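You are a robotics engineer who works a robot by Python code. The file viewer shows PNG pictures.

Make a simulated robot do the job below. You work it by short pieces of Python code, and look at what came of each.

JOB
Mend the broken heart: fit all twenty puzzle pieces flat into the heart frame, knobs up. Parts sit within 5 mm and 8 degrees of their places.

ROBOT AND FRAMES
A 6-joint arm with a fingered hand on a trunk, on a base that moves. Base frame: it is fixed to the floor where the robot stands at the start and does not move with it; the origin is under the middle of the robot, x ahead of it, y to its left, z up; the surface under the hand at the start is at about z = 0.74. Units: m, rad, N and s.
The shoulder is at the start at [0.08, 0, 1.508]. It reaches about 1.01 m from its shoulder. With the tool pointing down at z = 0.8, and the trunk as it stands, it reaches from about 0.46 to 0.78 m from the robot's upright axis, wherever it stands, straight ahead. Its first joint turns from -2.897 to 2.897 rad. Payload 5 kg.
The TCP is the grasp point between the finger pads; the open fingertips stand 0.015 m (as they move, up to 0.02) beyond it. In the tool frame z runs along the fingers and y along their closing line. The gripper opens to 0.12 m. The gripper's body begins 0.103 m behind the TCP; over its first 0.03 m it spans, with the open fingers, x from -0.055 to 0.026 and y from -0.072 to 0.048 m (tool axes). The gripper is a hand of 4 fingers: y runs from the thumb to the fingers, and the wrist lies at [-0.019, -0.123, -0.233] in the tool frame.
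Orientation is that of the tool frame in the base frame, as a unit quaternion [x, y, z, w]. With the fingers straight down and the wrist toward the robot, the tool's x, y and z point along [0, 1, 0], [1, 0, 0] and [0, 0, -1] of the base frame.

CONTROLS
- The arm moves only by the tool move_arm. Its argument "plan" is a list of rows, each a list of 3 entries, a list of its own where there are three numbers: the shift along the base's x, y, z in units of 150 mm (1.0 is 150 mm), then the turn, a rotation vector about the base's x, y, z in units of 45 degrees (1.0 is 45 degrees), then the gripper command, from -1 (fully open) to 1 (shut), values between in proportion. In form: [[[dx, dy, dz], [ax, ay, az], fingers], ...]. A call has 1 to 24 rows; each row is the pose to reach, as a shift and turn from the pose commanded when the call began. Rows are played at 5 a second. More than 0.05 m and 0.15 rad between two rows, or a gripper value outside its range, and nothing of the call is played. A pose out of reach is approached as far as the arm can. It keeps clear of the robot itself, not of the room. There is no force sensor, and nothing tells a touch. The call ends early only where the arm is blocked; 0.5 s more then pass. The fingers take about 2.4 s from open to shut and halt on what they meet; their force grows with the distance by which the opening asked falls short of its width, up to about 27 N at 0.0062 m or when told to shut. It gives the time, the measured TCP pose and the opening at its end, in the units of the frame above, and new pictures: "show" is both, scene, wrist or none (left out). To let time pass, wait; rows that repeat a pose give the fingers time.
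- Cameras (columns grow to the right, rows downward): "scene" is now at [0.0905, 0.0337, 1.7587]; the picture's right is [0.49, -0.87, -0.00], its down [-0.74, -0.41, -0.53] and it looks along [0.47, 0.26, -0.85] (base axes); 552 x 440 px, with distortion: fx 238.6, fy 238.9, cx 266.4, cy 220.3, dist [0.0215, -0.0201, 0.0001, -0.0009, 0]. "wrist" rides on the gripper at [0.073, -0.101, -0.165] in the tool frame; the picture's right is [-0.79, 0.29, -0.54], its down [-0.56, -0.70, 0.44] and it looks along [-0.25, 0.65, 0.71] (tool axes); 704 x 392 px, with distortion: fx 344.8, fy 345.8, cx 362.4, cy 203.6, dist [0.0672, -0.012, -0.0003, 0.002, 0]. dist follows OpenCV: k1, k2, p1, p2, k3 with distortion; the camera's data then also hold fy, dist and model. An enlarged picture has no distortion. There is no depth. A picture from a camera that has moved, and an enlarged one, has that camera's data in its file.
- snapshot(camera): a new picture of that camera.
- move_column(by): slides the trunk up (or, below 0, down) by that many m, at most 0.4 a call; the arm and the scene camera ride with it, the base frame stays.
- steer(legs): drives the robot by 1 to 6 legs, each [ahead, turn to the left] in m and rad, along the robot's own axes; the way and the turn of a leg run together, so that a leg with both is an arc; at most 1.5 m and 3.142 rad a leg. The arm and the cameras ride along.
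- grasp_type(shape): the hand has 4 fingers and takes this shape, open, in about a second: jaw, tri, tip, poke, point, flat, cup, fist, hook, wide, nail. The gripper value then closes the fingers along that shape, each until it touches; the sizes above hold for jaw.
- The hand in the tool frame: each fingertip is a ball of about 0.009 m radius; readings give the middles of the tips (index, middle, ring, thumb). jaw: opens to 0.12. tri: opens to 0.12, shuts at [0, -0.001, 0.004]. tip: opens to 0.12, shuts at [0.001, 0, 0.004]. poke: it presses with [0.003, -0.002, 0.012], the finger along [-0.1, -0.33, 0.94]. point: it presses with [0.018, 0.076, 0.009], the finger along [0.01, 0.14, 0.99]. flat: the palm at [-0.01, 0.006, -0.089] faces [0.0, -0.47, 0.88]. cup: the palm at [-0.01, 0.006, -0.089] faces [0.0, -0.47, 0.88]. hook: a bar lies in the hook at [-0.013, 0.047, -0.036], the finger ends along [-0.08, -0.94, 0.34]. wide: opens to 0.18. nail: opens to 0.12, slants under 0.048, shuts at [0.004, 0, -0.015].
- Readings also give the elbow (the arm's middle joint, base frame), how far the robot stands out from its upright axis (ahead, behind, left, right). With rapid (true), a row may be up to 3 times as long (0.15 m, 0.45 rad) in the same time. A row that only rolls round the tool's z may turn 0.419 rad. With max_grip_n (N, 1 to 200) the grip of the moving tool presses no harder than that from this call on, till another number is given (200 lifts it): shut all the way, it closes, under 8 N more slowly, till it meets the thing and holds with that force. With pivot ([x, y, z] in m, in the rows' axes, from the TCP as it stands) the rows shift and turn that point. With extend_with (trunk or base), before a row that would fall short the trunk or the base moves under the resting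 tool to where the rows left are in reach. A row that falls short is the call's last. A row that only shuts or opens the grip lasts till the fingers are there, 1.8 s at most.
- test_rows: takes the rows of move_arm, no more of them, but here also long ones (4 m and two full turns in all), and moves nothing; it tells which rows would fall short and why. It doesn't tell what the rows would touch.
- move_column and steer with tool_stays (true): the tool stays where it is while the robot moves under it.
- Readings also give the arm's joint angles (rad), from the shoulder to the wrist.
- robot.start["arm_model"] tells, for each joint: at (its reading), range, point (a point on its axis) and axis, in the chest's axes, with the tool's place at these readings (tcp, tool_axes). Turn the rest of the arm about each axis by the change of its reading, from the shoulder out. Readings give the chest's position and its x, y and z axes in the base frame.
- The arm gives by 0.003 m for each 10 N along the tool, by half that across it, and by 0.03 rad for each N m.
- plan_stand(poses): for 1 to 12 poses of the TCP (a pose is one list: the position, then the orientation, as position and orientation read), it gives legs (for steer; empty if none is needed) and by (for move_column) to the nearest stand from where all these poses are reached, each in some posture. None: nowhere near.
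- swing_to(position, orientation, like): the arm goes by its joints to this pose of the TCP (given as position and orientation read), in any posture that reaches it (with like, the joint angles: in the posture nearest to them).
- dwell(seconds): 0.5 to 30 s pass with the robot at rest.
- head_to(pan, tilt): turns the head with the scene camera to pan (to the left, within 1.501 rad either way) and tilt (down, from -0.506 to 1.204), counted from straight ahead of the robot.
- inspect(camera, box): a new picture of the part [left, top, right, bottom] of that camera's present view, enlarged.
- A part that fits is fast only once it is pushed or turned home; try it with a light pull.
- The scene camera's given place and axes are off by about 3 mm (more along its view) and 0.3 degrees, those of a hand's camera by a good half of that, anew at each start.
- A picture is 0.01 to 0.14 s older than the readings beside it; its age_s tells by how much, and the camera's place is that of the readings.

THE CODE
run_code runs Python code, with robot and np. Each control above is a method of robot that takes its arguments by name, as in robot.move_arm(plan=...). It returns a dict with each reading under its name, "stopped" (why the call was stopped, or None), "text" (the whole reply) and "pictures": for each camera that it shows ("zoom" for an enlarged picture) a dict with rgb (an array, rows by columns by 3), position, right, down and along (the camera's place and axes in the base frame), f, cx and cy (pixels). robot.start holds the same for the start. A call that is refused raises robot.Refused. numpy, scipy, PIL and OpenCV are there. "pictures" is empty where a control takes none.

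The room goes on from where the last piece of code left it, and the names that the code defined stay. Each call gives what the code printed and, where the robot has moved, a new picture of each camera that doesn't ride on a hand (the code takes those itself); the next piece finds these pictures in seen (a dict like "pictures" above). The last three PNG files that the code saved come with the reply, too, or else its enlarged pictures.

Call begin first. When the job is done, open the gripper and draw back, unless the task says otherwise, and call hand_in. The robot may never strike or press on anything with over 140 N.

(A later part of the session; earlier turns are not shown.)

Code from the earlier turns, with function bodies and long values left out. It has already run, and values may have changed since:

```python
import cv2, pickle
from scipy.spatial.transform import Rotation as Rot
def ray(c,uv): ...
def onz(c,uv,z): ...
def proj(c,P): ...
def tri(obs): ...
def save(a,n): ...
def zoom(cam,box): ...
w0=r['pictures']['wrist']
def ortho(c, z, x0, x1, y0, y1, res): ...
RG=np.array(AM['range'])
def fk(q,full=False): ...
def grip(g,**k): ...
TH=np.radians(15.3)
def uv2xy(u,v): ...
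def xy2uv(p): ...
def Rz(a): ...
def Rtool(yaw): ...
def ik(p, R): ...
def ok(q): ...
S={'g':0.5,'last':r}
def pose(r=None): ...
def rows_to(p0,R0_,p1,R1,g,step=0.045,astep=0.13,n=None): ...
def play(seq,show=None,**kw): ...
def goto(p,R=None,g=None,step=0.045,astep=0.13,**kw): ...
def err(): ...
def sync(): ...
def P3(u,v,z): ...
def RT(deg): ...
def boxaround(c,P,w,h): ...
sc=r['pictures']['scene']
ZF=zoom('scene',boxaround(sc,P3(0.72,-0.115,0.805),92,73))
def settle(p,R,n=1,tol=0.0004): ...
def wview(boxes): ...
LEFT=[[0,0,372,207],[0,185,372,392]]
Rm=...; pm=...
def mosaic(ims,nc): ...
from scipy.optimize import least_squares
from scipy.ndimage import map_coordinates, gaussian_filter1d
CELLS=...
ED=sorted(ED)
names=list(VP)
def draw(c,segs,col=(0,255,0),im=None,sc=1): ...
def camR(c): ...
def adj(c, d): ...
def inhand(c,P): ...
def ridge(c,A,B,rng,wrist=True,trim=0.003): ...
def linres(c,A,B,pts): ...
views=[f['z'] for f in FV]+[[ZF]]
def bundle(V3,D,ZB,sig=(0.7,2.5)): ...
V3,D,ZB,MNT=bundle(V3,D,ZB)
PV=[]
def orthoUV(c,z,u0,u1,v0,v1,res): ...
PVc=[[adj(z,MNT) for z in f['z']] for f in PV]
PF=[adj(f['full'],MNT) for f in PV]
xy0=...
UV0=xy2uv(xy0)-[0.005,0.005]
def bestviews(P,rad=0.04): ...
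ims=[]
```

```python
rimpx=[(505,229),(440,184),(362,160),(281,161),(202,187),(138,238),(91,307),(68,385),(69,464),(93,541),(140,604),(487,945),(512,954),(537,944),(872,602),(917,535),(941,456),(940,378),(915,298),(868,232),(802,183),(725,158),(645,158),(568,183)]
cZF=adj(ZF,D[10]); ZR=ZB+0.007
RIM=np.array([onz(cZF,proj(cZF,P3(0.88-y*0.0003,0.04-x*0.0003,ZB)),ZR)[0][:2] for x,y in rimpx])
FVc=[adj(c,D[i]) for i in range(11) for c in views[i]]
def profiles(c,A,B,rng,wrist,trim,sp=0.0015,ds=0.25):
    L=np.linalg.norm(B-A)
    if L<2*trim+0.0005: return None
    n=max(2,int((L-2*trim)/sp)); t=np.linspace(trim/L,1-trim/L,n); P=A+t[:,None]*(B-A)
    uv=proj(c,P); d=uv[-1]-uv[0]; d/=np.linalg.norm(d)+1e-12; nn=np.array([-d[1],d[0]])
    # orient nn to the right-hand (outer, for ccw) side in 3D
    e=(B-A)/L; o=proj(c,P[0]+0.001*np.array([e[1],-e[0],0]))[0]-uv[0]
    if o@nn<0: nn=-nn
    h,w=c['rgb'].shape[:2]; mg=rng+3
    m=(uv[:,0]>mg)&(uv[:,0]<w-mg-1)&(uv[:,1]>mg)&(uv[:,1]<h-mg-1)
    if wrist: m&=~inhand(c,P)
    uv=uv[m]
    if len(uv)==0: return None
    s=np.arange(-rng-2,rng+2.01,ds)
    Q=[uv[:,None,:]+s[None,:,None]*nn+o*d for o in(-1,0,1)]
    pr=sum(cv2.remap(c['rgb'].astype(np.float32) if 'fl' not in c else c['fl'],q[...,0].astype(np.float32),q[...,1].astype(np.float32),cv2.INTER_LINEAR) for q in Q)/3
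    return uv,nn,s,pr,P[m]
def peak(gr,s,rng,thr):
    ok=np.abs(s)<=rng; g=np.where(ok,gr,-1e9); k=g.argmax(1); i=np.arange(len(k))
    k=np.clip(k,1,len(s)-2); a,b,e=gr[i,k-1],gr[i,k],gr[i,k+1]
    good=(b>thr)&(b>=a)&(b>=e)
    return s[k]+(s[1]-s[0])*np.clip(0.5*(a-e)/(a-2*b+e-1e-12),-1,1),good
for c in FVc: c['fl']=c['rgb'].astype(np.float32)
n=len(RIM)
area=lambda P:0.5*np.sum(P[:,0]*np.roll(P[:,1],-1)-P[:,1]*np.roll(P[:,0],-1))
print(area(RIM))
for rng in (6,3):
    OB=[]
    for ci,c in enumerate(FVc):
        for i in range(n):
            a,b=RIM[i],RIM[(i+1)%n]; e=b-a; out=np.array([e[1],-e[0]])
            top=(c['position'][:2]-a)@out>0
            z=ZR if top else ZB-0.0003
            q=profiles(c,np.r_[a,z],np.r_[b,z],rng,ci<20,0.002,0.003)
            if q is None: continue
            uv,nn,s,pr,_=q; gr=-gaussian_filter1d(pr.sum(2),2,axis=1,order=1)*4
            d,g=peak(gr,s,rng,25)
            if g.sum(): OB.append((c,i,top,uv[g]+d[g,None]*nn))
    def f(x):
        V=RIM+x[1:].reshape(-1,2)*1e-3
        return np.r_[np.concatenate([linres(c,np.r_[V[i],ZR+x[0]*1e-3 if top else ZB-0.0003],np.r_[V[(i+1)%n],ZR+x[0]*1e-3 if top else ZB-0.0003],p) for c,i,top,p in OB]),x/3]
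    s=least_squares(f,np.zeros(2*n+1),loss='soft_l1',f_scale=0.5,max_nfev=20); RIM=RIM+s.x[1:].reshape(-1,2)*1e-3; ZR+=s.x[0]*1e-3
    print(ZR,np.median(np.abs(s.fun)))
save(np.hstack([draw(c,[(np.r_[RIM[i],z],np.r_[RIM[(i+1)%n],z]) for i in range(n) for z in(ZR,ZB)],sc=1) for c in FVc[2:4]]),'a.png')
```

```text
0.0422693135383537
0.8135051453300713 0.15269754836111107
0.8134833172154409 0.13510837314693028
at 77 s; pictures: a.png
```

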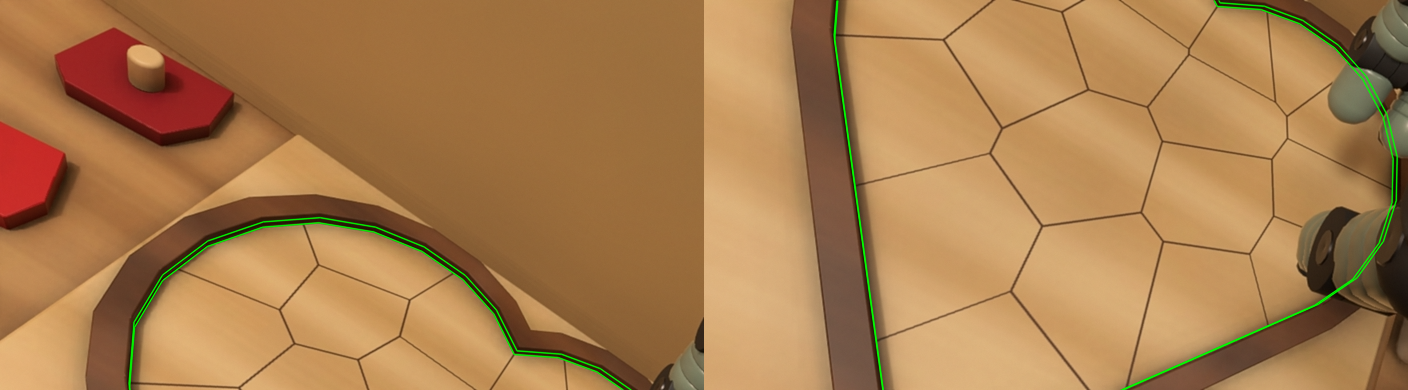

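```python
def cross2(a,b): return a[0]*b[1]-a[1]*b[0]
def hitrim(A,B):
    d=B-A; best=None
    for i in range(len(RIM)):
        a,b=RIM[i],RIM[(i+1)%len(RIM)]; e=b-a; den=cross2(d,e)
        if abs(den)<1e-12: continue
        t=cross2(a-A,e)/den; s=cross2(a-A,d)/den
        if t>0 and -1e-9<=s<=1+1e-9 and (best is None or t<best[0]): best=(t,i+s,A+t*d)
    return best[1],best[2]
BP={}
for a,b in ED:
    if b.islower(): BP[b]=hitrim(V3[a][:2],V3[b][:2])
print({k:round(v[0],2) for k,v in BP.items()})
def cellpoly(c):
    pts=[BP[k][1] if k.islower() else V3[k][:2] for k in c]
    if c[0].islower():
        s0,s1=BP[c[-1]][0],BP[c[0]][0]; n=len(RIM)
        if (s1-s0)%n<n/2: idx=[i%n for i in range(int(np.floor(s0))+1,int(np.floor(s0+(s1-s0)%n))+1)]
        else: idx=[i%n for i in range(int(np.floor(s0)),int(np.floor(s0-(s0-s1)%n)),-1)]
        pts+= [RIM[i] for i in idx]
    P=np.array(pts); return P if area(P)>0 else P[::-1]
CP=[cellpoly(c) for c in CELLS]
def centroid(P):
    Q=np.roll(P,-1,0); w=P[:,0]*Q[:,1]-P[:,1]*Q[:,0]; return ((P+Q)*w[:,None]).sum(0)/(3*w.sum())
def R2(a): return np.array([[np.cos(a),-np.sin(a)],[np.sin(a),np.cos(a)]])
# rough piece hulls
ZT=0.803
HUL=[]
for k,(u,v) in enumerate(UV0):
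    i=bestviews(P3(u,v,0.81),0.045)[0][2]
    im=orthoUV(PF[i],ZT,u-0.05,u+0.05,v-0.05,v+0.05,0.0003).astype(float)
    m=(((im[...,1]-im[...,2])/(im[...,0]+1)<0.18)&(im[...,0]>90)).astype(np.uint8)
    nl,lab,st,cen=cv2.connectedComponentsWithStats(m); j=1+st[1:,4].argmax()
    ys,xs=np.nonzero(lab==j); h=cv2.convexHull(np.c_[xs,ys].astype(np.float32))[:,0]
    P=uv2xy(u+0.05-h[:,1]*0.0003,v+0.05-h[:,0]*0.0003).T; HUL.append(P if area(P)>0 else P[::-1])
ang=np.radians(np.arange(360)); DIR=np.c_[np.cos(ang),np.sin(ang)]
sup=lambda P:((P-centroid(P))@DIR.T).max(0)
SC=np.zeros((20,20));AN=np.zeros((20,20));OF=np.zeros((20,20))
for k in range(20):
    a=sup(HUL[k])
    for j in range(20):
        b=sup(CP[j]); d=np.array([np.roll(b,-t)-a for t in range(360)]); e=np.sqrt(d.var(1)+0.5*(d.mean(1)-0.0012)**2); t=e.argmin(); SC[k,j]=e[t]*1e3; AN[k,j]=(t+180)%360-180; OF[k,j]=d[t].mean()*1e3
from scipy.optimize import linear_sum_assignment
_,MATCH=linear_sum_assignment(SC)
for k in range(20):
    j=MATCH[k]; o=np.argsort(SC[k]); print(k,'->',j,CELLS[j],'turn',AN[k,j],'err %.2f off %.2f'%(SC[k,j],OF[k,j]),'best',o[:2],np.round(SC[k,o[:2]],2),'from',np.round(xy2uv(centroid(HUL[k])),3),'to',np.round(xy2uv(centroid(CP[j])),3))
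```

```text
{'a': np.float64(2.23), 'b': np.float64(5.29), 'c': np.float64(7.68), 'g': np.float64(0.0), 'j': np.float64(9.92), 'l': np.float64(10.4), 'q': np.float64(17.29), 'r': np.float64(20.36), 's': np.float64(22.85), 't': np.float64(15.68), 'u': np.float64(13.83), 'v': np.float64(13.41), 'w': np.float64(10.76), 'y': np.float64(13.33)}
0 -> 11 rRSs turn 144.0 err 1.23 off 0.11 best [11  2] [1.23 2.62] from [0.825 0.49 ] to [ 0.807 -0.165]
1 -> 0 aABb turn 22.0 err 1.94 off -1.25 best [ 0 17] [1.94 2.98] from [0.812 0.379] to [ 0.807 -0.032]
2 -> 10 qQRr turn -26.0 err 1.36 off -0.26 best [10  6] [1.36 3.78] from [0.812 0.291] to [ 0.788 -0.203]
3 -> 8 uUTt turn 39.0 err 1.94 off -0.96 best [8 6] [1.94 2.03] from [0.812 0.198] to [ 0.71  -0.209]
4 -> 18 OPTUVN turn 12.0 err 0.69 off 0.50 best [18 19] [0.69 2.26] from [0.82  0.094] to [ 0.717 -0.156]
5 -> 4 lLMWw turn -129.0 err 1.41 off -0.69 best [ 4 19] [1.41 2.67] from [0.741 0.479] to [ 0.655 -0.078]
6 -> 2 cCDJj turn 89.0 err 1.57 off -0.89 best [2 4] [1.57 2.25] from [0.742 0.382] to [ 0.729 -0.007]
7 -> 14 AFEDCB turn -163.0 err 1.45 off -0.65 best [14 15] [1.45 1.95] from [0.741 0.291] to [ 0.772 -0.039]
8 -> 6 yWMNVv turn 102.0 err 0.65 off 0.37 best [6 7] [0.65 2.8 ] from [0.742 0.199] to [ 0.662 -0.133]
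9 -> 9 tTPQq turn -180.0 err 0.88 off 0.07 best [ 9 17] [0.88 3.17] from [0.742 0.106] to [ 0.748 -0.209]
10 -> 12 sSXGg turn 20.0 err 1.32 off -0.44 best [12  7] [1.32 2.02] from [0.669 0.474] to [ 0.793 -0.132]
11 -> 16 FGXHIE turn -17.0 err 0.68 off 0.38 best [16 18] [0.68 2.27] from [0.669 0.383] to [ 0.756 -0.087]
12 -> 17 XSRQPOH turn 16.0 err 1.19 off -0.45 best [17  3] [1.19 2.65] from [0.672 0.29 ] to [ 0.755 -0.14 ]
13 -> 5 wWy turn -133.0 err 0.92 off 0.38 best [ 5 13] [0.92 2.43] from [0.671 0.199] to [ 0.621 -0.115]
14 -> 13 gGFAa turn 155.0 err 0.76 off 0.43 best [13  5] [0.76 2.85] from [0.673 0.095] to [ 0.798 -0.083]
15 -> 1 bBCc turn 90.0 err 0.73 off 0.27 best [ 1 14] [0.73 2.81] from [0.597 0.476] to [0.77  0.001]
16 -> 19 IHONMLK turn -138.0 err 0.99 off -0.09 best [19 18] [0.99 2.86] from [0.598 0.383] to [ 0.705 -0.101]
17 -> 15 DEIKJ turn -30.0 err 0.60 off 0.47 best [15 16] [0.6  2.32] from [0.598 0.291] to [ 0.727 -0.056]
18 -> 7 vVUu turn -152.0 err 0.57 off 0.77 best [7 6] [0.57 2.27] from [0.6   0.196] to [ 0.675 -0.173]
19 -> 3 jJKLl turn 144.0 err 1.04 off -0.22 best [ 3 17] [1.04 2.23] from [0.601 0.106] to [ 0.689 -0.039]
at 77 s; pictures: none, as the robot has not moved
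```

```python
r=goto(P3(0.60,0.14,0.88),RT(-10),show='wrist'); w=adj(r['pictures']['wrist'],MNT)
save(w['rgb'],'w.png')
za=zoom('wrist',boxaround(w,np.r_[centroid(HUL[13]),0.808],150,84))
zb=zoom('wrist',boxaround(w,np.r_[centroid(HUL[18]),0.808],190,106))
save(cv2.resize(np.vstack([za['rgb'],zb['rgb']]),None,fx=1.5,fy=1.5,interpolation=cv2.INTER_CUBIC),'a.png')
```

```text
at 79 s; pictures: scene, w.png, a.png
```

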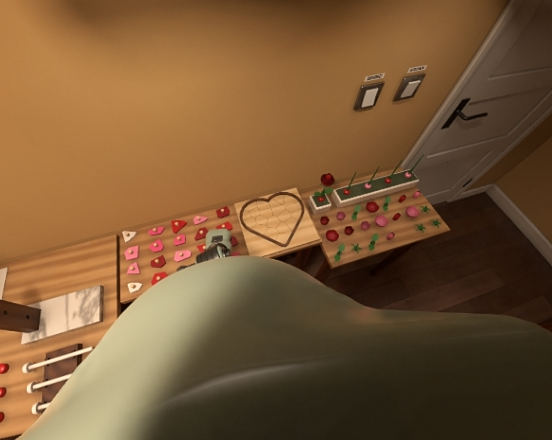

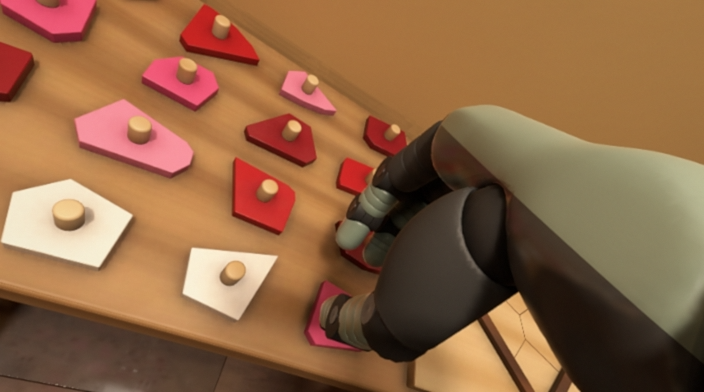

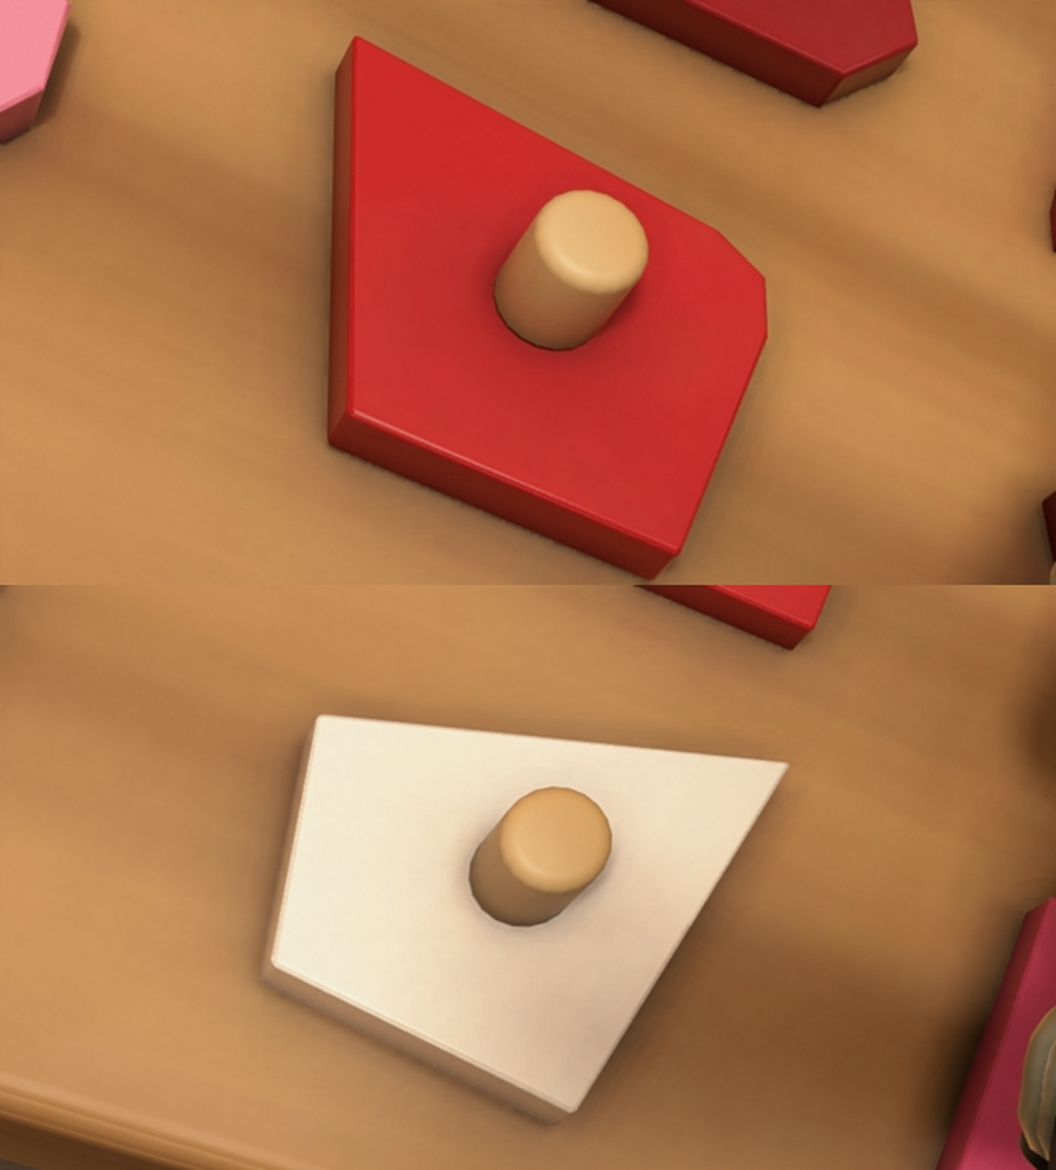

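```python
def inset(P,g):
    Q=P.copy()
    for i in range(len(P)):
        a,b=P[i],P[(i+1)%len(P)]; e=b-a; L=np.linalg.norm(e)
        if L<1e-6: continue
        n=np.array([e[1],-e[0]])/L; d=(Q-a)@n+g; out=[]
        for j in range(len(Q)):
            j2=(j+1)%len(Q)
            if d[j]<=0: out.append(Q[j])
            if (d[j]<0)!=(d[j2]<0) and d[j]!=d[j2]: out.append(Q[j]+(Q[j2]-Q[j])*d[j]/(d[j]-d[j2]))
        Q=np.array(out)
    keep=np.linalg.norm(Q-np.roll(Q,1,0),axis=1)>1e-5
    return Q[keep]
CC=np.array([centroid(P) for P in CP])
G=dict(gap=0.0008,th=0.008,kr=0.006,kh=0.013,ztop=0.8055)
KO=np.zeros((20,2))
def LP(k): return inset(CP[MATCH[k]]-CC[MATCH[k]],G['gap'])
WHITE={0,15,17,18}
def prep(c):
    if 'fl' not in c: c['fl']=c['rgb'].astype(np.float32)
    return c
def fullpx(c,P):
    f=dict(c); f.update(f=344.8,fy=345.8,cx=362.4,cy=203.6,dist=w0['dist']); return proj(f,P)
def model_pts(k,c,R,t,knob=True,sp=0.0012):
    # local origin: top face, at the cell's centroid
    L=LP(k); cl=R.T@(c['position']-t); pts=[];nrm=[];typ=[];eid=[]
    for i in range(len(L)):
        a,b=L[i],L[(i+1)%len(L)]; e=b-a; ln=np.linalg.norm(e)
        if ln<0.005: continue
        e/=ln; n=np.array([e[1],-e[0]]); s=np.linspace(0.0015,ln-0.0015,max(2,int(ln/sp)))
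        wv=((cl[:2]-a)@n)/cl[2]*G['th']
        for z,ty in ([(0,0)] if wv<0 else ([(0,1)] if wv>0.0012 else [])+([(-G['th'],2)] if (wv>0.0012 and k not in WHITE) else [])):
            pts.append(np.c_[a+s[:,None]*e,np.full(len(s),z)]); nrm.append(np.tile(np.r_[e,0],(len(s),1))); typ+= [ty]*len(s); eid+=[i]*len(s)
    pts=np.vstack(pts); tan=np.vstack(nrm); typ=np.array(typ); eid=np.array(eid)
    # knob hides
    lam=(G['kh']-pts[:,2])/(cl[2]-pts[:,2]); hid=np.zeros(len(pts),bool)
    for fr in np.linspace(0,1,6):
        q=pts[:,:2]+(cl[:2]-pts[:,:2])*(lam*fr)[:,None]; hid|=np.linalg.norm(q-KO[k],axis=1)<G['kr']+0.0018
    pts,tan,typ,eid=pts[~hid],tan[~hid],typ[~hid],eid[~hid]
    if knob:
        a=np.arange(0,2*np.pi,0.2); n=np.c_[np.cos(a),np.sin(a)]; near=n@(cl[:2]-KO[k])>G['kr']
        kp=np.c_[KO[k]+G['kr']*n,np.where(near,0,G['kh'])]
        pts=np.vstack([pts,kp]); tan=np.vstack([tan,np.c_[-n[:,1],n[:,0],0*a]]); typ=np.r_[typ,np.where(near,3,4)]; eid=np.r_[eid,np.full(len(a),-1)]
    return pts,tan,typ,eid
def measure(k,c,R,t,rng,knob=True,mask=None,wrist=True):
    prep(c); pts,tan,typ,eid=model_pts(k,c,R,t,knob)
    W=pts@R.T+t; uv=proj(c,W); d=proj(c,W+1e-4*tan@R.T)-uv; d/=np.linalg.norm(d,axis=1)[:,None]
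    nn=np.c_[-d[:,1],d[:,0]]; o=proj(c,W+1e-4*np.c_[tan[:,1],-tan[:,0],tan[:,2]]@R.T)-uv; nn*=np.sign((o*nn).sum(1))[:,None]
    h,w=c['rgb'].shape[:2]; mg=rng+4
    m=(uv[:,0]>mg)&(uv[:,0]<w-mg)&(uv[:,1]>mg)&(uv[:,1]<h-mg)&((W-c['position'])@c['along']>0.05)
    if wrist and m.any(): m&=~(inhand(c,W) if mask is None else mask(c,W))
    if m.sum()<3: return None
    pts,typ,eid,uv,d,nn=[x[m] for x in(pts,typ,eid,uv,d,nn)]
    s=np.arange(-rng-3,rng+3.01,0.25)
    pr=sum(cv2.remap(c['fl'],q[...,0].astype(np.float32),q[...,1].astype(np.float32),cv2.INTER_LINEAR) for q in[uv[:,None]+s[None,:,None]*nn[:,None]+o*d[:,None] for o in(-1,0,1)])/3
    g=gaussian_filter1d(pr,2.5,axis=1,order=1)*4
    Rr,Gg,Bb=g[...,0],g[...,1],g[...,2]
    if k in WHITE:
        sil=-Bb; nearf=-Bb; kn=Bb
    else:
        sil=(Gg-0.75*Bb-0.15*Rr); nearf=-Rr*0.7; kn=-sil
    gr=np.where(((typ==0)|(typ==2))[:,None],sil,np.where((typ==1)[:,None],nearf,kn))
    dd,ok=peak(gr,s,rng,3.0)
    return dict(p=pts[ok],n=nn[ok],uv=uv[ok]+dd[ok,None]*nn[ok],typ=typ[ok],eid=eid[ok],tot=len(pts))
def mres(c,m,R,t,p=None): return ((proj(c,(m['p'] if p is None else p)@R.T+t)-m['uv'])*m['n']).sum(1)
# loose poses: x,y,theta (theta: turn from the cell's attitude)
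PP=np.array([np.r_[centroid(HUL[k]),-np.radians(AN[k,MATCH[k]])] for k in range(20)])
def pRt(x,z=None): return Rz(x[2]),np.array([x[0],x[1],G['ztop'] if z is None else z])
def drawpiece(c,k,R,t,im=None,sc=1,col=(0,255,0)):
    L=LP(k); T=np.c_[L,np.zeros(len(L))]@R.T+t; B=np.c_[L,np.full(len(L),-G['th'])]@R.T+t
    a=np.linspace(0,2*np.pi,17); K=np.c_[KO[k]+G['kr']*np.c_[np.cos(a),np.sin(a)],np.full(17,G['kh'])]@R.T+t
    return draw(c,list(zip(T,np.roll(T,-1,0)))+list(zip(K[:-1],K[1:])),col,im,sc)
DV=np.zeros((len(PV),6))
def bigfit(rng,knob):
    global PP,DV,KO
    OB=[]
    for i,cs in enumerate(PVc):
        for c in cs:
            ca=adj(prep(c),DV[i]*1e-3)
            for k in range(20):
                m=measure(k,ca,*pRt(PP[k]),rng,knob)
                if m is not None and len(m['p'])>8:
                    L=LP(k); e=np.roll(L,-1,0)-L; e/=np.linalg.norm(e,axis=1)[:,None]; on=np.c_[e[:,1],-e[:,0]]
                    m['on']=np.where((m['typ']<3)[:,None],on[m['eid']],(m['p'][:,:2]-KO[k])/G['kr']); OB.append((i,c,k,m))
    nv=len(PV); N=7+100+6*nv
    def res1(x,i,c,k,m):
        g=x[:7]*1e-3; pk=x[7+5*k:12+5*k]; p=m['p'].copy(); ty=m['typ']
        p[:,:2]+=m['on']*np.where(ty<3,-g[0]-(ty==1)*g[5],g[2]-(ty==4)*g[6])[:,None]+(ty>=3)[:,None]*pk[3:]*1e-3
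        p[:,2]+=-(ty==2)*g[1]+(ty==4)*g[3]
        return mres(adj(c,x[107+6*i:113+6*i]*1e-3),m,*pRt(PP[k]+pk[:3]*[1e-3,1e-3,0.02],G['ztop']+g[4]),p)/0.7
    x=np.r_[np.zeros(107),DV.ravel()]; pw=np.r_[[0.3]*5,3,3,np.tile([.05,.05,.05,.3,.3],20),np.tile([1/0.5]*3+[1/0.85]*3,nv)]
    for it in range(6):
        H=np.diag(pw**2); b=-pw**2*x; al=[]
        for i,c,k,m in OB:
            idx=np.r_[0:7,7+5*k:12+5*k,107+6*i:113+6*i]; r0=res1(x,i,c,k,m); J=[]
            for j in idx:
                x2=x.copy(); x2[j]+=1e-3; J.append((res1(x2,i,c,k,m)-r0)/1e-3)
            J=np.array(J).T; w=1/(1+(r0/(rng/5))**2); H[np.ix_(idx,idx)]+=J.T@(J*w[:,None]); b[idx]-=J.T@(w*r0); al.append(r0)
        x=x+np.linalg.solve(H,b)
    for j,key in enumerate(['gap','th','kr','kh','ztop']): G[key]+=x[j]*1e-3
    pk=x[7:107].reshape(20,5); PP=PP+pk[:,:3]*[1e-3,1e-3,0.02]; KO=KO+pk[:,3:]*1e-3; DV=x[107:].reshape(-1,6)
    print({k:round(v*1e3,2) for k,v in G.items()},np.round(x[5:7],2),np.median(np.abs(np.concatenate(al)))*0.7)
    return OB,al
for rng,kn in[(10,False),(6,False),(8,True),(3,True),(2,True)]: OB,al=bigfit(rng,kn)
print(np.round(DV,1)); print(np.round(KO*1e3,2).T)
ims=[]
for i in (0,4,9):
    for c in PVc[i]:
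        ca=adj(c,DV[i]*1e-3); im=c['rgb'].copy()
        for k in range(20): drawpiece(ca,k,*pRt(PP[k]),im=im)
        ims.append(im)
save(mosaic(ims,2),'a.png')
```

```text
Traceback (most recent call last):
  File "code18", line 105, in <module>
    for rng,kn in[(10,False),(6,False),(8,True),(3,True),(2,True)]: OB,al=bigfit(rng,kn)
                                                                          ~~~~~~^^^^^^^^
  File "code18", line 96, in bigfit
    idx=np.r_[0:7,7+5*k:12+5*k,107+6*i:113+6*i]; r0=res1(x,i,c,k,m); J=[]
                                                    ~~~~^^^^^^^^^^^
  File "code18", line 90, in res1
    p[:,2]+=-(ty==2)*g[1]+(ty==4)*g[3]
            ^^^^^^^^
TypeError: The numpy boolean negative, the `-` operator, is not supported, use the `~` operator or the logical_not function instead.
at 79 s; pictures: none, as the robot has not moved
```

```python
def bigfit(rng,knob):
    global PP,DV,KO
    OB=[]
    for i,cs in enumerate(PVc):
        for c in cs:
            ca=adj(prep(c),DV[i]*1e-3)
            for k in range(20):
                m=measure(k,ca,*pRt(PP[k]),rng,knob)
                if m is not None and len(m['p'])>8:
                    L=LP(k); e=np.roll(L,-1,0)-L; e/=np.linalg.norm(e,axis=1)[:,None]; on=np.c_[e[:,1],-e[:,0]]
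                    m['on']=np.where((m['typ']<3)[:,None],on[m['eid']],(m['p'][:,:2]-KO[k])/G['kr']); OB.append((i,c,k,m))
    nv=len(PV)
    def res1(x,i,c,k,m):
        g=x[:7]*1e-3; pk=x[7+5*k:12+5*k]; p=m['p'].copy(); ty=m['typ']
        p[:,:2]+=m['on']*np.where(ty<3,-g[0]-(ty==1)*g[5],g[2]-(ty==4)*g[6])[:,None]+(ty>=3)[:,None]*pk[3:]*1e-3
        p[:,2]+=(ty==4)*g[3]-(ty==2)*g[1]
        return mres(adj(c,x[107+6*i:113+6*i]*1e-3),m,*pRt(PP[k]+pk[:3]*[1e-3,1e-3,0.02],G['ztop']+g[4]),p)/0.7
    x=np.r_[np.zeros(107),DV.ravel()]; pw=np.r_[[0.3]*5,3,3,np.tile([.05,.05,.05,.3,.3],20),np.tile([1/0.5]*3+[1/0.85]*3,nv)]
    for it in range(6):
        H=np.diag(pw**2); b=-pw**2*x; al=[]
        for i,c,k,m in OB:
            idx=np.r_[0:7,7+5*k:12+5*k,107+6*i:113+6*i]; r0=res1(x,i,c,k,m); J=[]
            for j in idx:
                x2=x.copy(); x2[j]+=1e-3; J.append((res1(x2,i,c,k,m)-r0)/1e-3)
            J=np.array(J).T; w=0.1/(1+(r0/(rng/5))**2); H[np.ix_(idx,idx)]+=J.T@(J*w[:,None]); b[idx]-=J.T@(w*r0); al.append(r0)
        x=x+np.linalg.solve(H,b)
    for j,key in enumerate(['gap','th','kr','kh','ztop']): G[key]+=x[j]*1e-3
    pk=x[7:107].reshape(20,5); PP=PP+pk[:,:3]*[1e-3,1e-3,0.02]; KO=KO+pk[:,3:]*1e-3; DV=x[107:].reshape(-1,6)
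    print({k:round(v*1e3,2) for k,v in G.items()},np.round(x[5:7],2),np.median(np.abs(np.concatenate(al)))*0.7)
    return OB,al
for rng,kn in[(10,False),(6,False),(8,True),(3,True),(2,True)]: OB,al=bigfit(rng,kn)
print(np.round(DV,1)); print(np.round(KO*1e3,2).T)
ims=[]
for i in (0,4,9):
    for c in PVc[i]:
        ca=adj(c,DV[i]*1e-3); im=c['rgb'].copy()
        for k in range(20): drawpiece(ca,k,*pRt(PP[k]),im=im)
        ims.append(im)
save(mosaic(ims,2),'a.png')
```

```text
{'gap': np.float64(0.47), 'th': np.float64(7.68), 'kr': np.float64(6.0), 'kh': np.float64(13.0), 'ztop': np.float64(805.64)} [0.13 0.  ] 0.19393595648360157
{'gap': np.float64(0.45), 'th': np.float64(7.64), 'kr': np.float64(6.0), 'kh': np.float64(13.0), 'ztop': np.float64(805.62)} [0.16 0.  ] 0.18573307786495263
{'gap': np.float64(0.48), 'th': np.float64(7.76), 'kr': np.float64(6.05), 'kh': np.float64(15.11), 'ztop': np.float64(805.78)} [ 0.11 -0.22] 0.20041713559780544
{'gap': np.float64(0.47), 'th': np.float64(7.71), 'kr': np.float64(6.06), 'kh': np.float64(15.24), 'ztop': np.float64(805.61)} [ 0.12 -0.23] 0.18409894587856387
{'gap': np.float64(0.46), 'th': np.float64(7.67), 'kr': np.float64(6.06), 'kh': np.float64(15.31), 'ztop': np.float64(805.52)} [ 0.13 -0.22] 0.17656637703985711
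[[ 0.4  0.2 -0.5  0.6 -0.1 -0.3]
 [ 0.5 -0.6  0.2  0.6  0.3 -0.1]
 [ 0.3 -0.1 -0.3 -0.4  0.6  0.8]
 [-0.9 -0.8  0.3  0.7 -0.9  0.8]
 [ 0.4  0.4  0.2 -0.5  0.7 -0.7]
 [-0.6  0.1 -0.1  0.  -0.7 -0.5]
 [-0.2  0.5  0.5 -0.5 -0.   0. ]
 [ 0.2 -0.1 -0.2  0.1  0.2  0.2]
 [ 0.2  0.5  0.8 -0.6  0.4 -0.3]
 [ 0.2  0.1  0.1 -0.2  0.4  0.7]
 [ 0.9  0.8 -0.8 -0.2  0.3 -0.7]]
[[-0.2  -0.07  0.24  0.18  0.06  0.2  -0.13 -0.01 -0.08 -0.1   0.11 -0.05
  -0.06  0.02  0.1  -0.13  0.12  0.11 -0.04  0.21]
 [-0.07  0.05  0.08  0.12  0.14 -0.1   0.07 -0.01  0.    0.02 -0.18  0.08
  -0.16 -0.07 -0.13 -0.06 -0.    0.06  0.01  0.09]]
at 79 s; pictures: a.png
```

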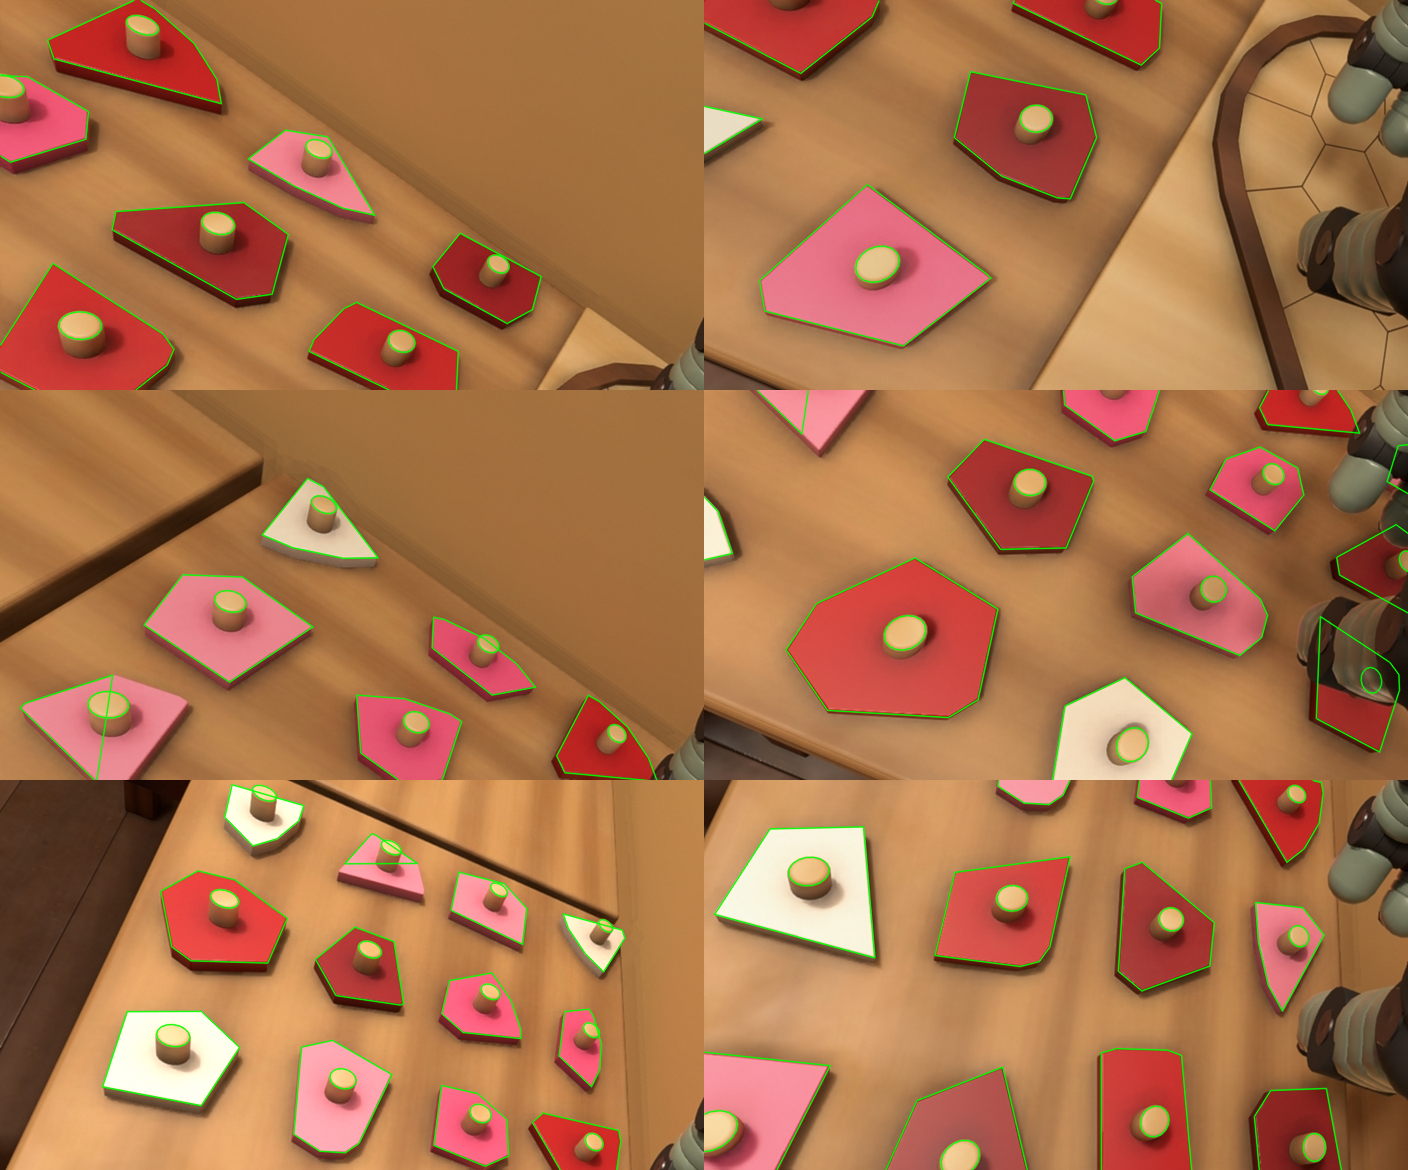

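```python
def clean(P):
    keep=np.linalg.norm(P-np.roll(P,1,0),axis=1)>0.0005; return P[keep]
BP['g']=(0.0,RIM[0].copy())
CP=[clean(cellpoly(c)) for c in CELLS]; CC=np.array([centroid(P) for P in CP])
KO[:]=0
for rng,kn in[(6,True),(3,True),(2,True)]: OB,al=bigfit(rng,kn)
# per-edge offsets, rim edges against inner ones
def isrim(k,i):
    L=LP(k); m=(L[i]+L[(i+1)%len(L)])/2+CC[MATCH[k]]
    return cv2.pointPolygonTest((RIM*1000).astype(np.float32),tuple(map(float,m*1000)),True)<1.5
acc={}
for (i,c,k,m) in OB:
    ca=adj(c,DV[i]*1e-3); R,t=pRt(PP[k]); r0=mres(ca,m,R,t); p=m['p'].copy(); p[:,:2]+=m['on']*1e-3; sc_=mres(ca,m,R,t,p)-r0
    for e in set(m['eid']):
        s=(m['eid']==e)&(m['typ']!=1)
        if e>=0 and s.any(): acc.setdefault((k,e),[]).extend(-r0[s]/sc_[s])
for k in range(20): print(k,' '.join(('R' if isrim(k,e) else '')+'%.2f'%np.median(acc[kk,e]) for kk,e in sorted(acc) if kk==k), np.round(KO[k]*1e3,2))
def chestT():
    r=S['last']; return np.array(r['chest position']),np.array(r['chest axes']).T
def ikw(p,R):
    cp,cR=chestT(); return [q for q in ik(cR.T@(p-cp),cR.T@R) if q[5]<0]
for yaw,tilt in[(70,50),(70,-50),(-70,50),(-70,-50)]:
    R=RT(yaw)@Rot.from_rotvec([0,np.radians(tilt),0]).as_matrix(); print(yaw,tilt,np.round(ikw(P3(0.68,0.1,1.1),R),2),np.round(xy2uv(R[:,2]),2),np.round(R[2],2))
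```

```text
{'gap': np.float64(0.46), 'th': np.float64(7.75), 'kr': np.float64(6.05), 'kh': np.float64(15.19), 'ztop': np.float64(805.62)} [ 0.12 -0.24] 0.2032260145981426
{'gap': np.float64(0.45), 'th': np.float64(7.71), 'kr': np.float64(6.06), 'kh': np.float64(15.27), 'ztop': np.float64(805.54)} [ 0.13 -0.24] 0.19087345242631903
{'gap': np.float64(0.45), 'th': np.float64(7.67), 'kr': np.float64(6.05), 'kh': np.float64(15.34), 'ztop': np.float64(805.47)} [ 0.13 -0.23] 0.1827511530245649
0 0.05 0.33 0.05 [-0.2  -0.07]
1 R-0.04 R-0.03 R0.04 0.01 0.02 -0.02 R0.03 [-0.08  0.03]
2 R-0.11 R-0.16 R-0.16 -0.07 -0.06 -0.09 R0.04 [0.23 0.08]
3 R0.02 R-0.02 0.44 0.39 0.11 R-0.02 [0.16 0.1 ]
4 -0.01 -0.12 -0.35 -0.29 -0.30 -0.09 [0.05 0.14]
5 0.15 0.43 0.42 -0.01 R0.04 [ 0.18 -0.08]
6 R0.24 R0.23 -0.08 0.09 0.11 0.02 R0.34 [-0.11  0.05]
7 -0.01 -0.02 -0.04 0.01 -0.04 -0.09 [-0.01 -0.  ]
8 -0.04 0.04 -0.14 -0.25 -0.16 R0.04 [-0.07 -0.01]
9 R-0.04 R0.05 -0.06 -0.11 0.02 -0.18 R0.01 [-0.09  0.03]
10 R0.40 0.32 0.01 0.18 [-0.04  0.09]
11 -0.05 -0.04 -0.03 -0.33 -0.18 [-0.07  0.06]
12 0.12 0.09 0.20 0.19 0.19 0.07 0.11 [-0.07 -0.16]
13 R0.18 R0.11 R-0.02 0.05 0.05 R0.11 [ 0.02 -0.07]
14 R0.00 R0.00 -0.15 -0.12 -0.01 -0.09 R0.05 [ 0.09 -0.15]
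15 R0.18 R0.10 0.19 0.12 R-0.02 [-0.16 -0.09]
16 0.01 0.03 0.02 0.02 -0.02 -0.03 0.04 [ 0.13 -0.  ]
17 -0.03 -0.15 0.00 -0.06 0.00 [0.1  0.05]
18 -0.07 0.02 -0.03 R0.01 [-0.05  0.01]
19 R0.01 0.01 0.14 [0.2 0.1]
70 50 [[ 0.28  0.68  0.    1.24  1.15 -2.36 -0.51]] [-0.72  0.26] [ 0.77  0.   -0.64]
70 -50 [[ 0.19 -0.08  0.    2.48  0.52 -1.48 -1.5 ]] [ 0.72 -0.26] [-0.77  0.   -0.64]
-70 50 [[-0.25 -0.19  0.    2.48 -0.58 -1.4   1.61]] [0.72 0.26] [ 0.77  0.   -0.64]
-70 -50 [[-0.31  0.65  0.    1.38 -1.26 -2.43  0.37]] [-0.72 -0.26] [-0.77  0.   -0.64]
at 79 s; pictures: none, as the robot has not moved
```

```python
goto(P3(0.62,0.1,1.0),RT(-10))
R=RT(-70)@Rot.from_rotvec([0,np.radians(50),0]).as_matrix()
r=goto(P3(0.68,0.1,1.15),R,g=0.7)
r=robot.head_to(pan=0.0,tilt=0.9); sc=r['pictures']['scene']; S['last']=r; pm,Rm=pose()
print(r['fingertips'],r['width'])
z=zoom('scene',boxaround(sc,pm+Rm@[0,0,-0.05],92,73))
def orthoTool(c,pm,Rm,x=0.0):
    ys=np.arange(-0.1,0.1,0.00025); zs=np.arange(-0.12,0.03,0.00025); Z,Y=np.meshgrid(zs,ys,indexing='ij')
    uv=proj(c,np.c_[np.full(Y.size,x),Y.ravel(),Z.ravel()]@Rm.T+pm).astype(np.float32)
    im=cv2.remap(c['rgb'],uv[:,0].reshape(Y.shape),uv[:,1].reshape(Y.shape),cv2.INTER_CUBIC)
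    for a in range(0,800,40): cv2.line(im,(a,0),(a,600),(0,255,255) if a==400 else (0,140,140),1)
    for a in range(0,600,40): cv2.line(im,(0,a),(800,a),(0,255,255) if a==480 else (0,140,140),1)
    return im
save(z['rgb'],'z.png'); save(orthoTool(z,pm,Rm,0.005),'a.png'); print(np.round(Rm.T@(z['position']-pm),3))
```

```text
STOP clock: 81.7
position: [0.6187, 0.2716, 1.1144]
orientation: [0.853, 0.398, 0.322, -0.101]
width: 0.0186
shape: tri
fingertips: [[0.0105, 0.0182, 0.0031], [-0.0102, 0.0182, 0.0048], [-0.0336, -0.008, -0.0652], [0.0003, -0.0185, 0.0027]]
joint angles: [-0.147, -0.129, 0.0, 2.56, -0.394, -1.524, 1.182]
elbow: [0.1781, 0.1396, 1.0387]
out of reach, approached as far as the arm can: row 9 (row 9: joint 3 at its end (1 is at the shoulder); short by 0.008 m and 0.052 rad)
joints allow a turn about the tool's z of: [0.524, -2.618]
trunk travel left (down, up): [-0.728, 0.112]
robot x, y, heading: [0.1129, 0.1248, 0.272]
stands out: [0.559, 0.296, 0.338, 0.338]
chest position: [0.115, 0.1238, 1.4484]
chest axes: [[0.9638, 0.2665, -0.0001], [-0.2665, 0.9638, 0.0], [0.0001, 0.0, 1.0]]
head pan, tilt: [-0.3, 1.051]
Traceback (most recent call last):
  File "code21", line 4, in <module>
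    r=goto(P3(0.68,0.1,1.15),R,g=0.7)
  File "code7", line 27, in goto
    return play(rows_to(S['p'],S['R'],np.array(p,float),R,g,step,astep),**kw)
  File "code7", line 23, in play
    raise RuntimeError('move fell short')
RuntimeError: move fell short
at 82 s; pictures: scene
```

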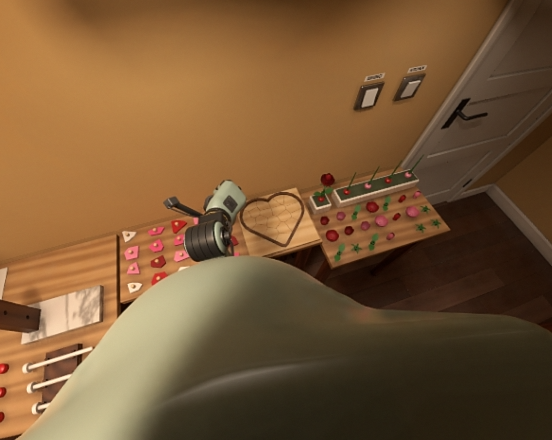

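```python
goto(P3(0.72,0.1,1.12))
R=RT(-75)@Rot.from_rotvec([0,np.radians(50),0]).as_matrix()
r=goto(P3(0.75,0.08,1.15),R,g=0.7)
r=robot.head_to(pan=0.0,tilt=0.9); sc=r['pictures']['scene']; S['last']=r; pm,Rm=pose()
print(r['fingertips'],r['width'])
z=zoom('scene',boxaround(sc,pm+Rm@[0,0,-0.05],92,73))
def orthoTool(c,pm,Rm,x=0.0):
    ys=np.arange(-0.1,0.1,0.00025); zs=np.arange(-0.12,0.03,0.00025); Z,Y=np.meshgrid(zs,ys,indexing='ij')
    uv=proj(c,np.c_[np.full(Y.size,x),Y.ravel(),Z.ravel()]@Rm.T+pm).astype(np.float32)
    im=cv2.remap(c['rgb'],uv[:,0].reshape(Y.shape),uv[:,1].reshape(Y.shape),cv2.INTER_CUBIC)
    for a in range(0,800,40): cv2.line(im,(a,0),(a,600),(0,255,255) if a==400 else (0,140,140),1)
    for a in range(0,600,40): cv2.line(im,(0,a),(800,a),(0,255,255) if a==480 else (0,140,140),1)
    return im
save(z['rgb'],'z.png'); save(orthoTool(z,pm,Rm,0.005),'a.png'); print(np.round(Rm.T@(z['position']-pm),3))
```

```text
[[0.0105, 0.0182, 0.0031], [-0.0102, 0.0182, 0.0048], [-0.0336, -0.008, -0.0652], [0.0003, -0.0185, 0.0027]] 0.0186
[ 0.117 -0.141 -0.726]
at 85 s; pictures: scene, z.png, a.png
```

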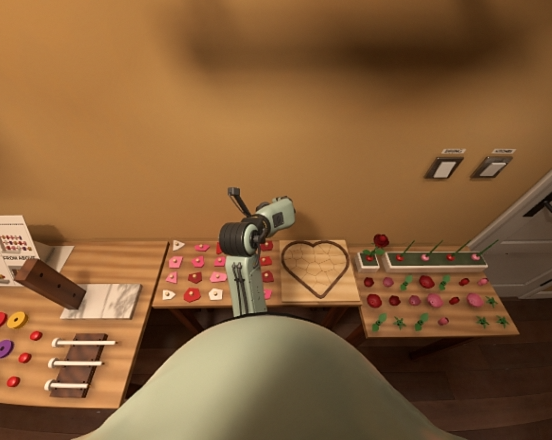

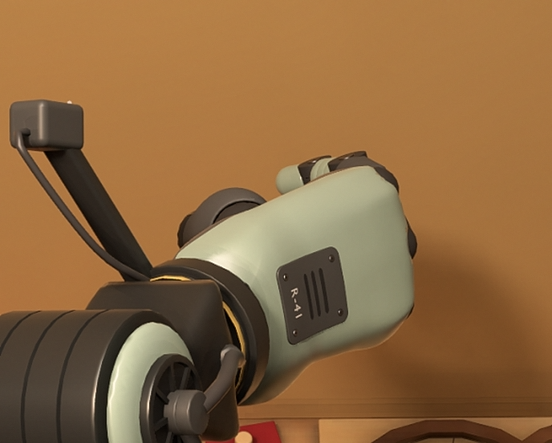

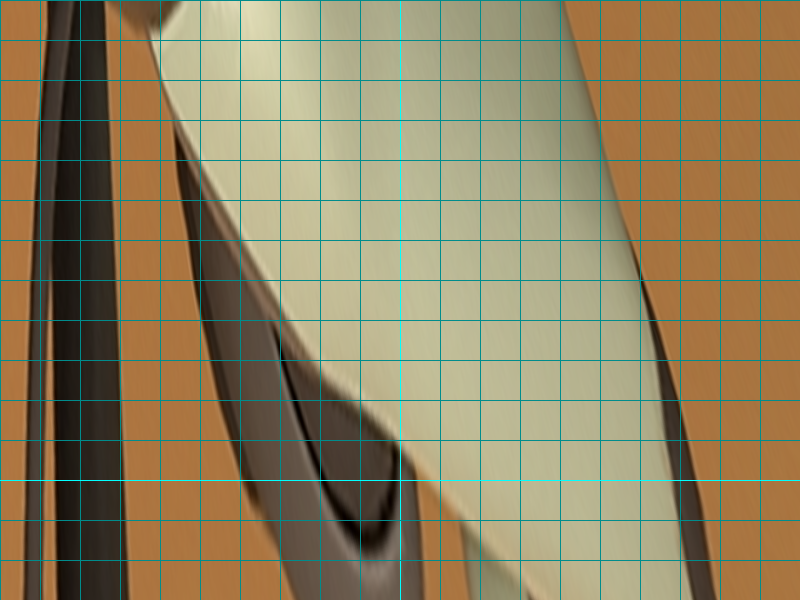

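```python
def checkpath(seq):
    worst=[]
    for p,R,g in seq:
        s=ikw(p,R)
        if not s: return None
        q=s[0]; m=np.minimum(q-RG[:,0],RG[:,1]-q); m[2]=9; m[3]=min(RG[3,1]-q[3],q[3]-0.45); worst.append(m)
    return np.min(worst,0)
Rh=Rz(TH)@np.array([[-0.34,0,0.94],[0.94,0,0.34],[0,1,0]]).T; Rh=Rot.from_matrix(Rh).as_matrix()
p1=P3(0.72,0.1,1.12); p2=P3(0.72,0.22,1.2)
s1=rows_to(S['p'],S['R'],p1,RT(0),0.7); s2=rows_to(p1,RT(0),p2,Rh,0.7)
print(checkpath(s1),checkpath(s2),ikw(p2,Rh))
if checkpath(s1+s2) is not None and checkpath(s1+s2).min()>0.02:
    r=play(s1+s2); pm,Rm=pose(); sc=robot.snapshot(camera='scene')['pictures']['scene']
    z=zoom('scene',boxaround(sc,pm+Rm@[0,0,-0.05],92,73))
    save(z['rgb'],'z.png'); save(orthoTool(z,pm,Rm,0.005),'a.png'); print(np.round(Rm.T@(z['position']-pm),3))
```

```text
[2.70987654 1.23140277 9.         0.1486045  2.34837806 0.03097209
 1.6229597 ] [2.52334106 1.2337333  9.         0.27226589 1.22838185 0.04939127
 2.73061692] [array([ 0.26054972,  0.0818133 ,  0.        ,  1.88105651,  1.63395815,
       -1.16395413,  0.06048465])]
[ 0.637 -0.271 -0.128]
at 91 s; pictures: scene, z.png, a.png
```

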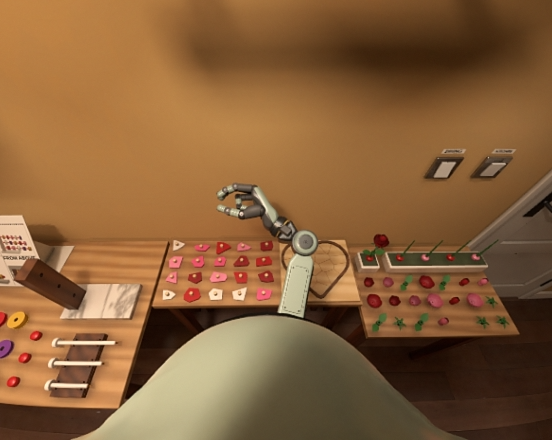

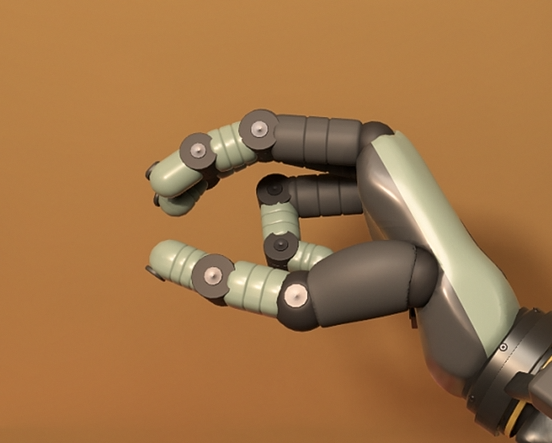

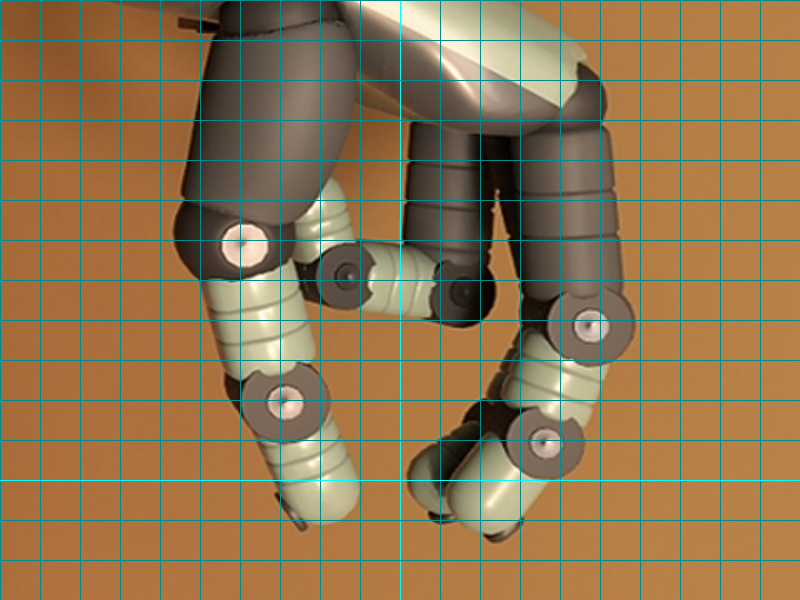

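```python
s1=rows_to(S['p'],S['R'],P3(0.72,0.1,1.05),RT(0),0.7); print(checkpath(s1)); play(s1)
Rw=Rz(TH)@Rot.from_rotvec([0,np.radians(-25),0]).as_matrix()@Rtool(np.radians(-55))
s2=rows_to(S['p'],S['R'],P3(0.70,-0.3,1.1),Rw,0.7); print(checkpath(s2))
r=play(s2,show='wrist'); ww=adj(r['pictures']['wrist'],MNT); save(ww['rgb'],'w.png')
sc=robot.snapshot(camera='scene')['pictures']['scene']
zs=zoom('scene',[422,130,514,203]); save(cv2.resize(zs['rgb'],None,fx=2,fy=2,interpolation=cv2.INTER_CUBIC),'z.png')
```

```text
[2.52287225 1.24180587 9.         0.33340454 1.35062988 0.24548108
 2.80860354]
[2.07702124 1.30848544 9.         0.30622179 2.73593302 0.28107388
 2.66268785]
at 96 s; pictures: scene, w.png, z.png
```

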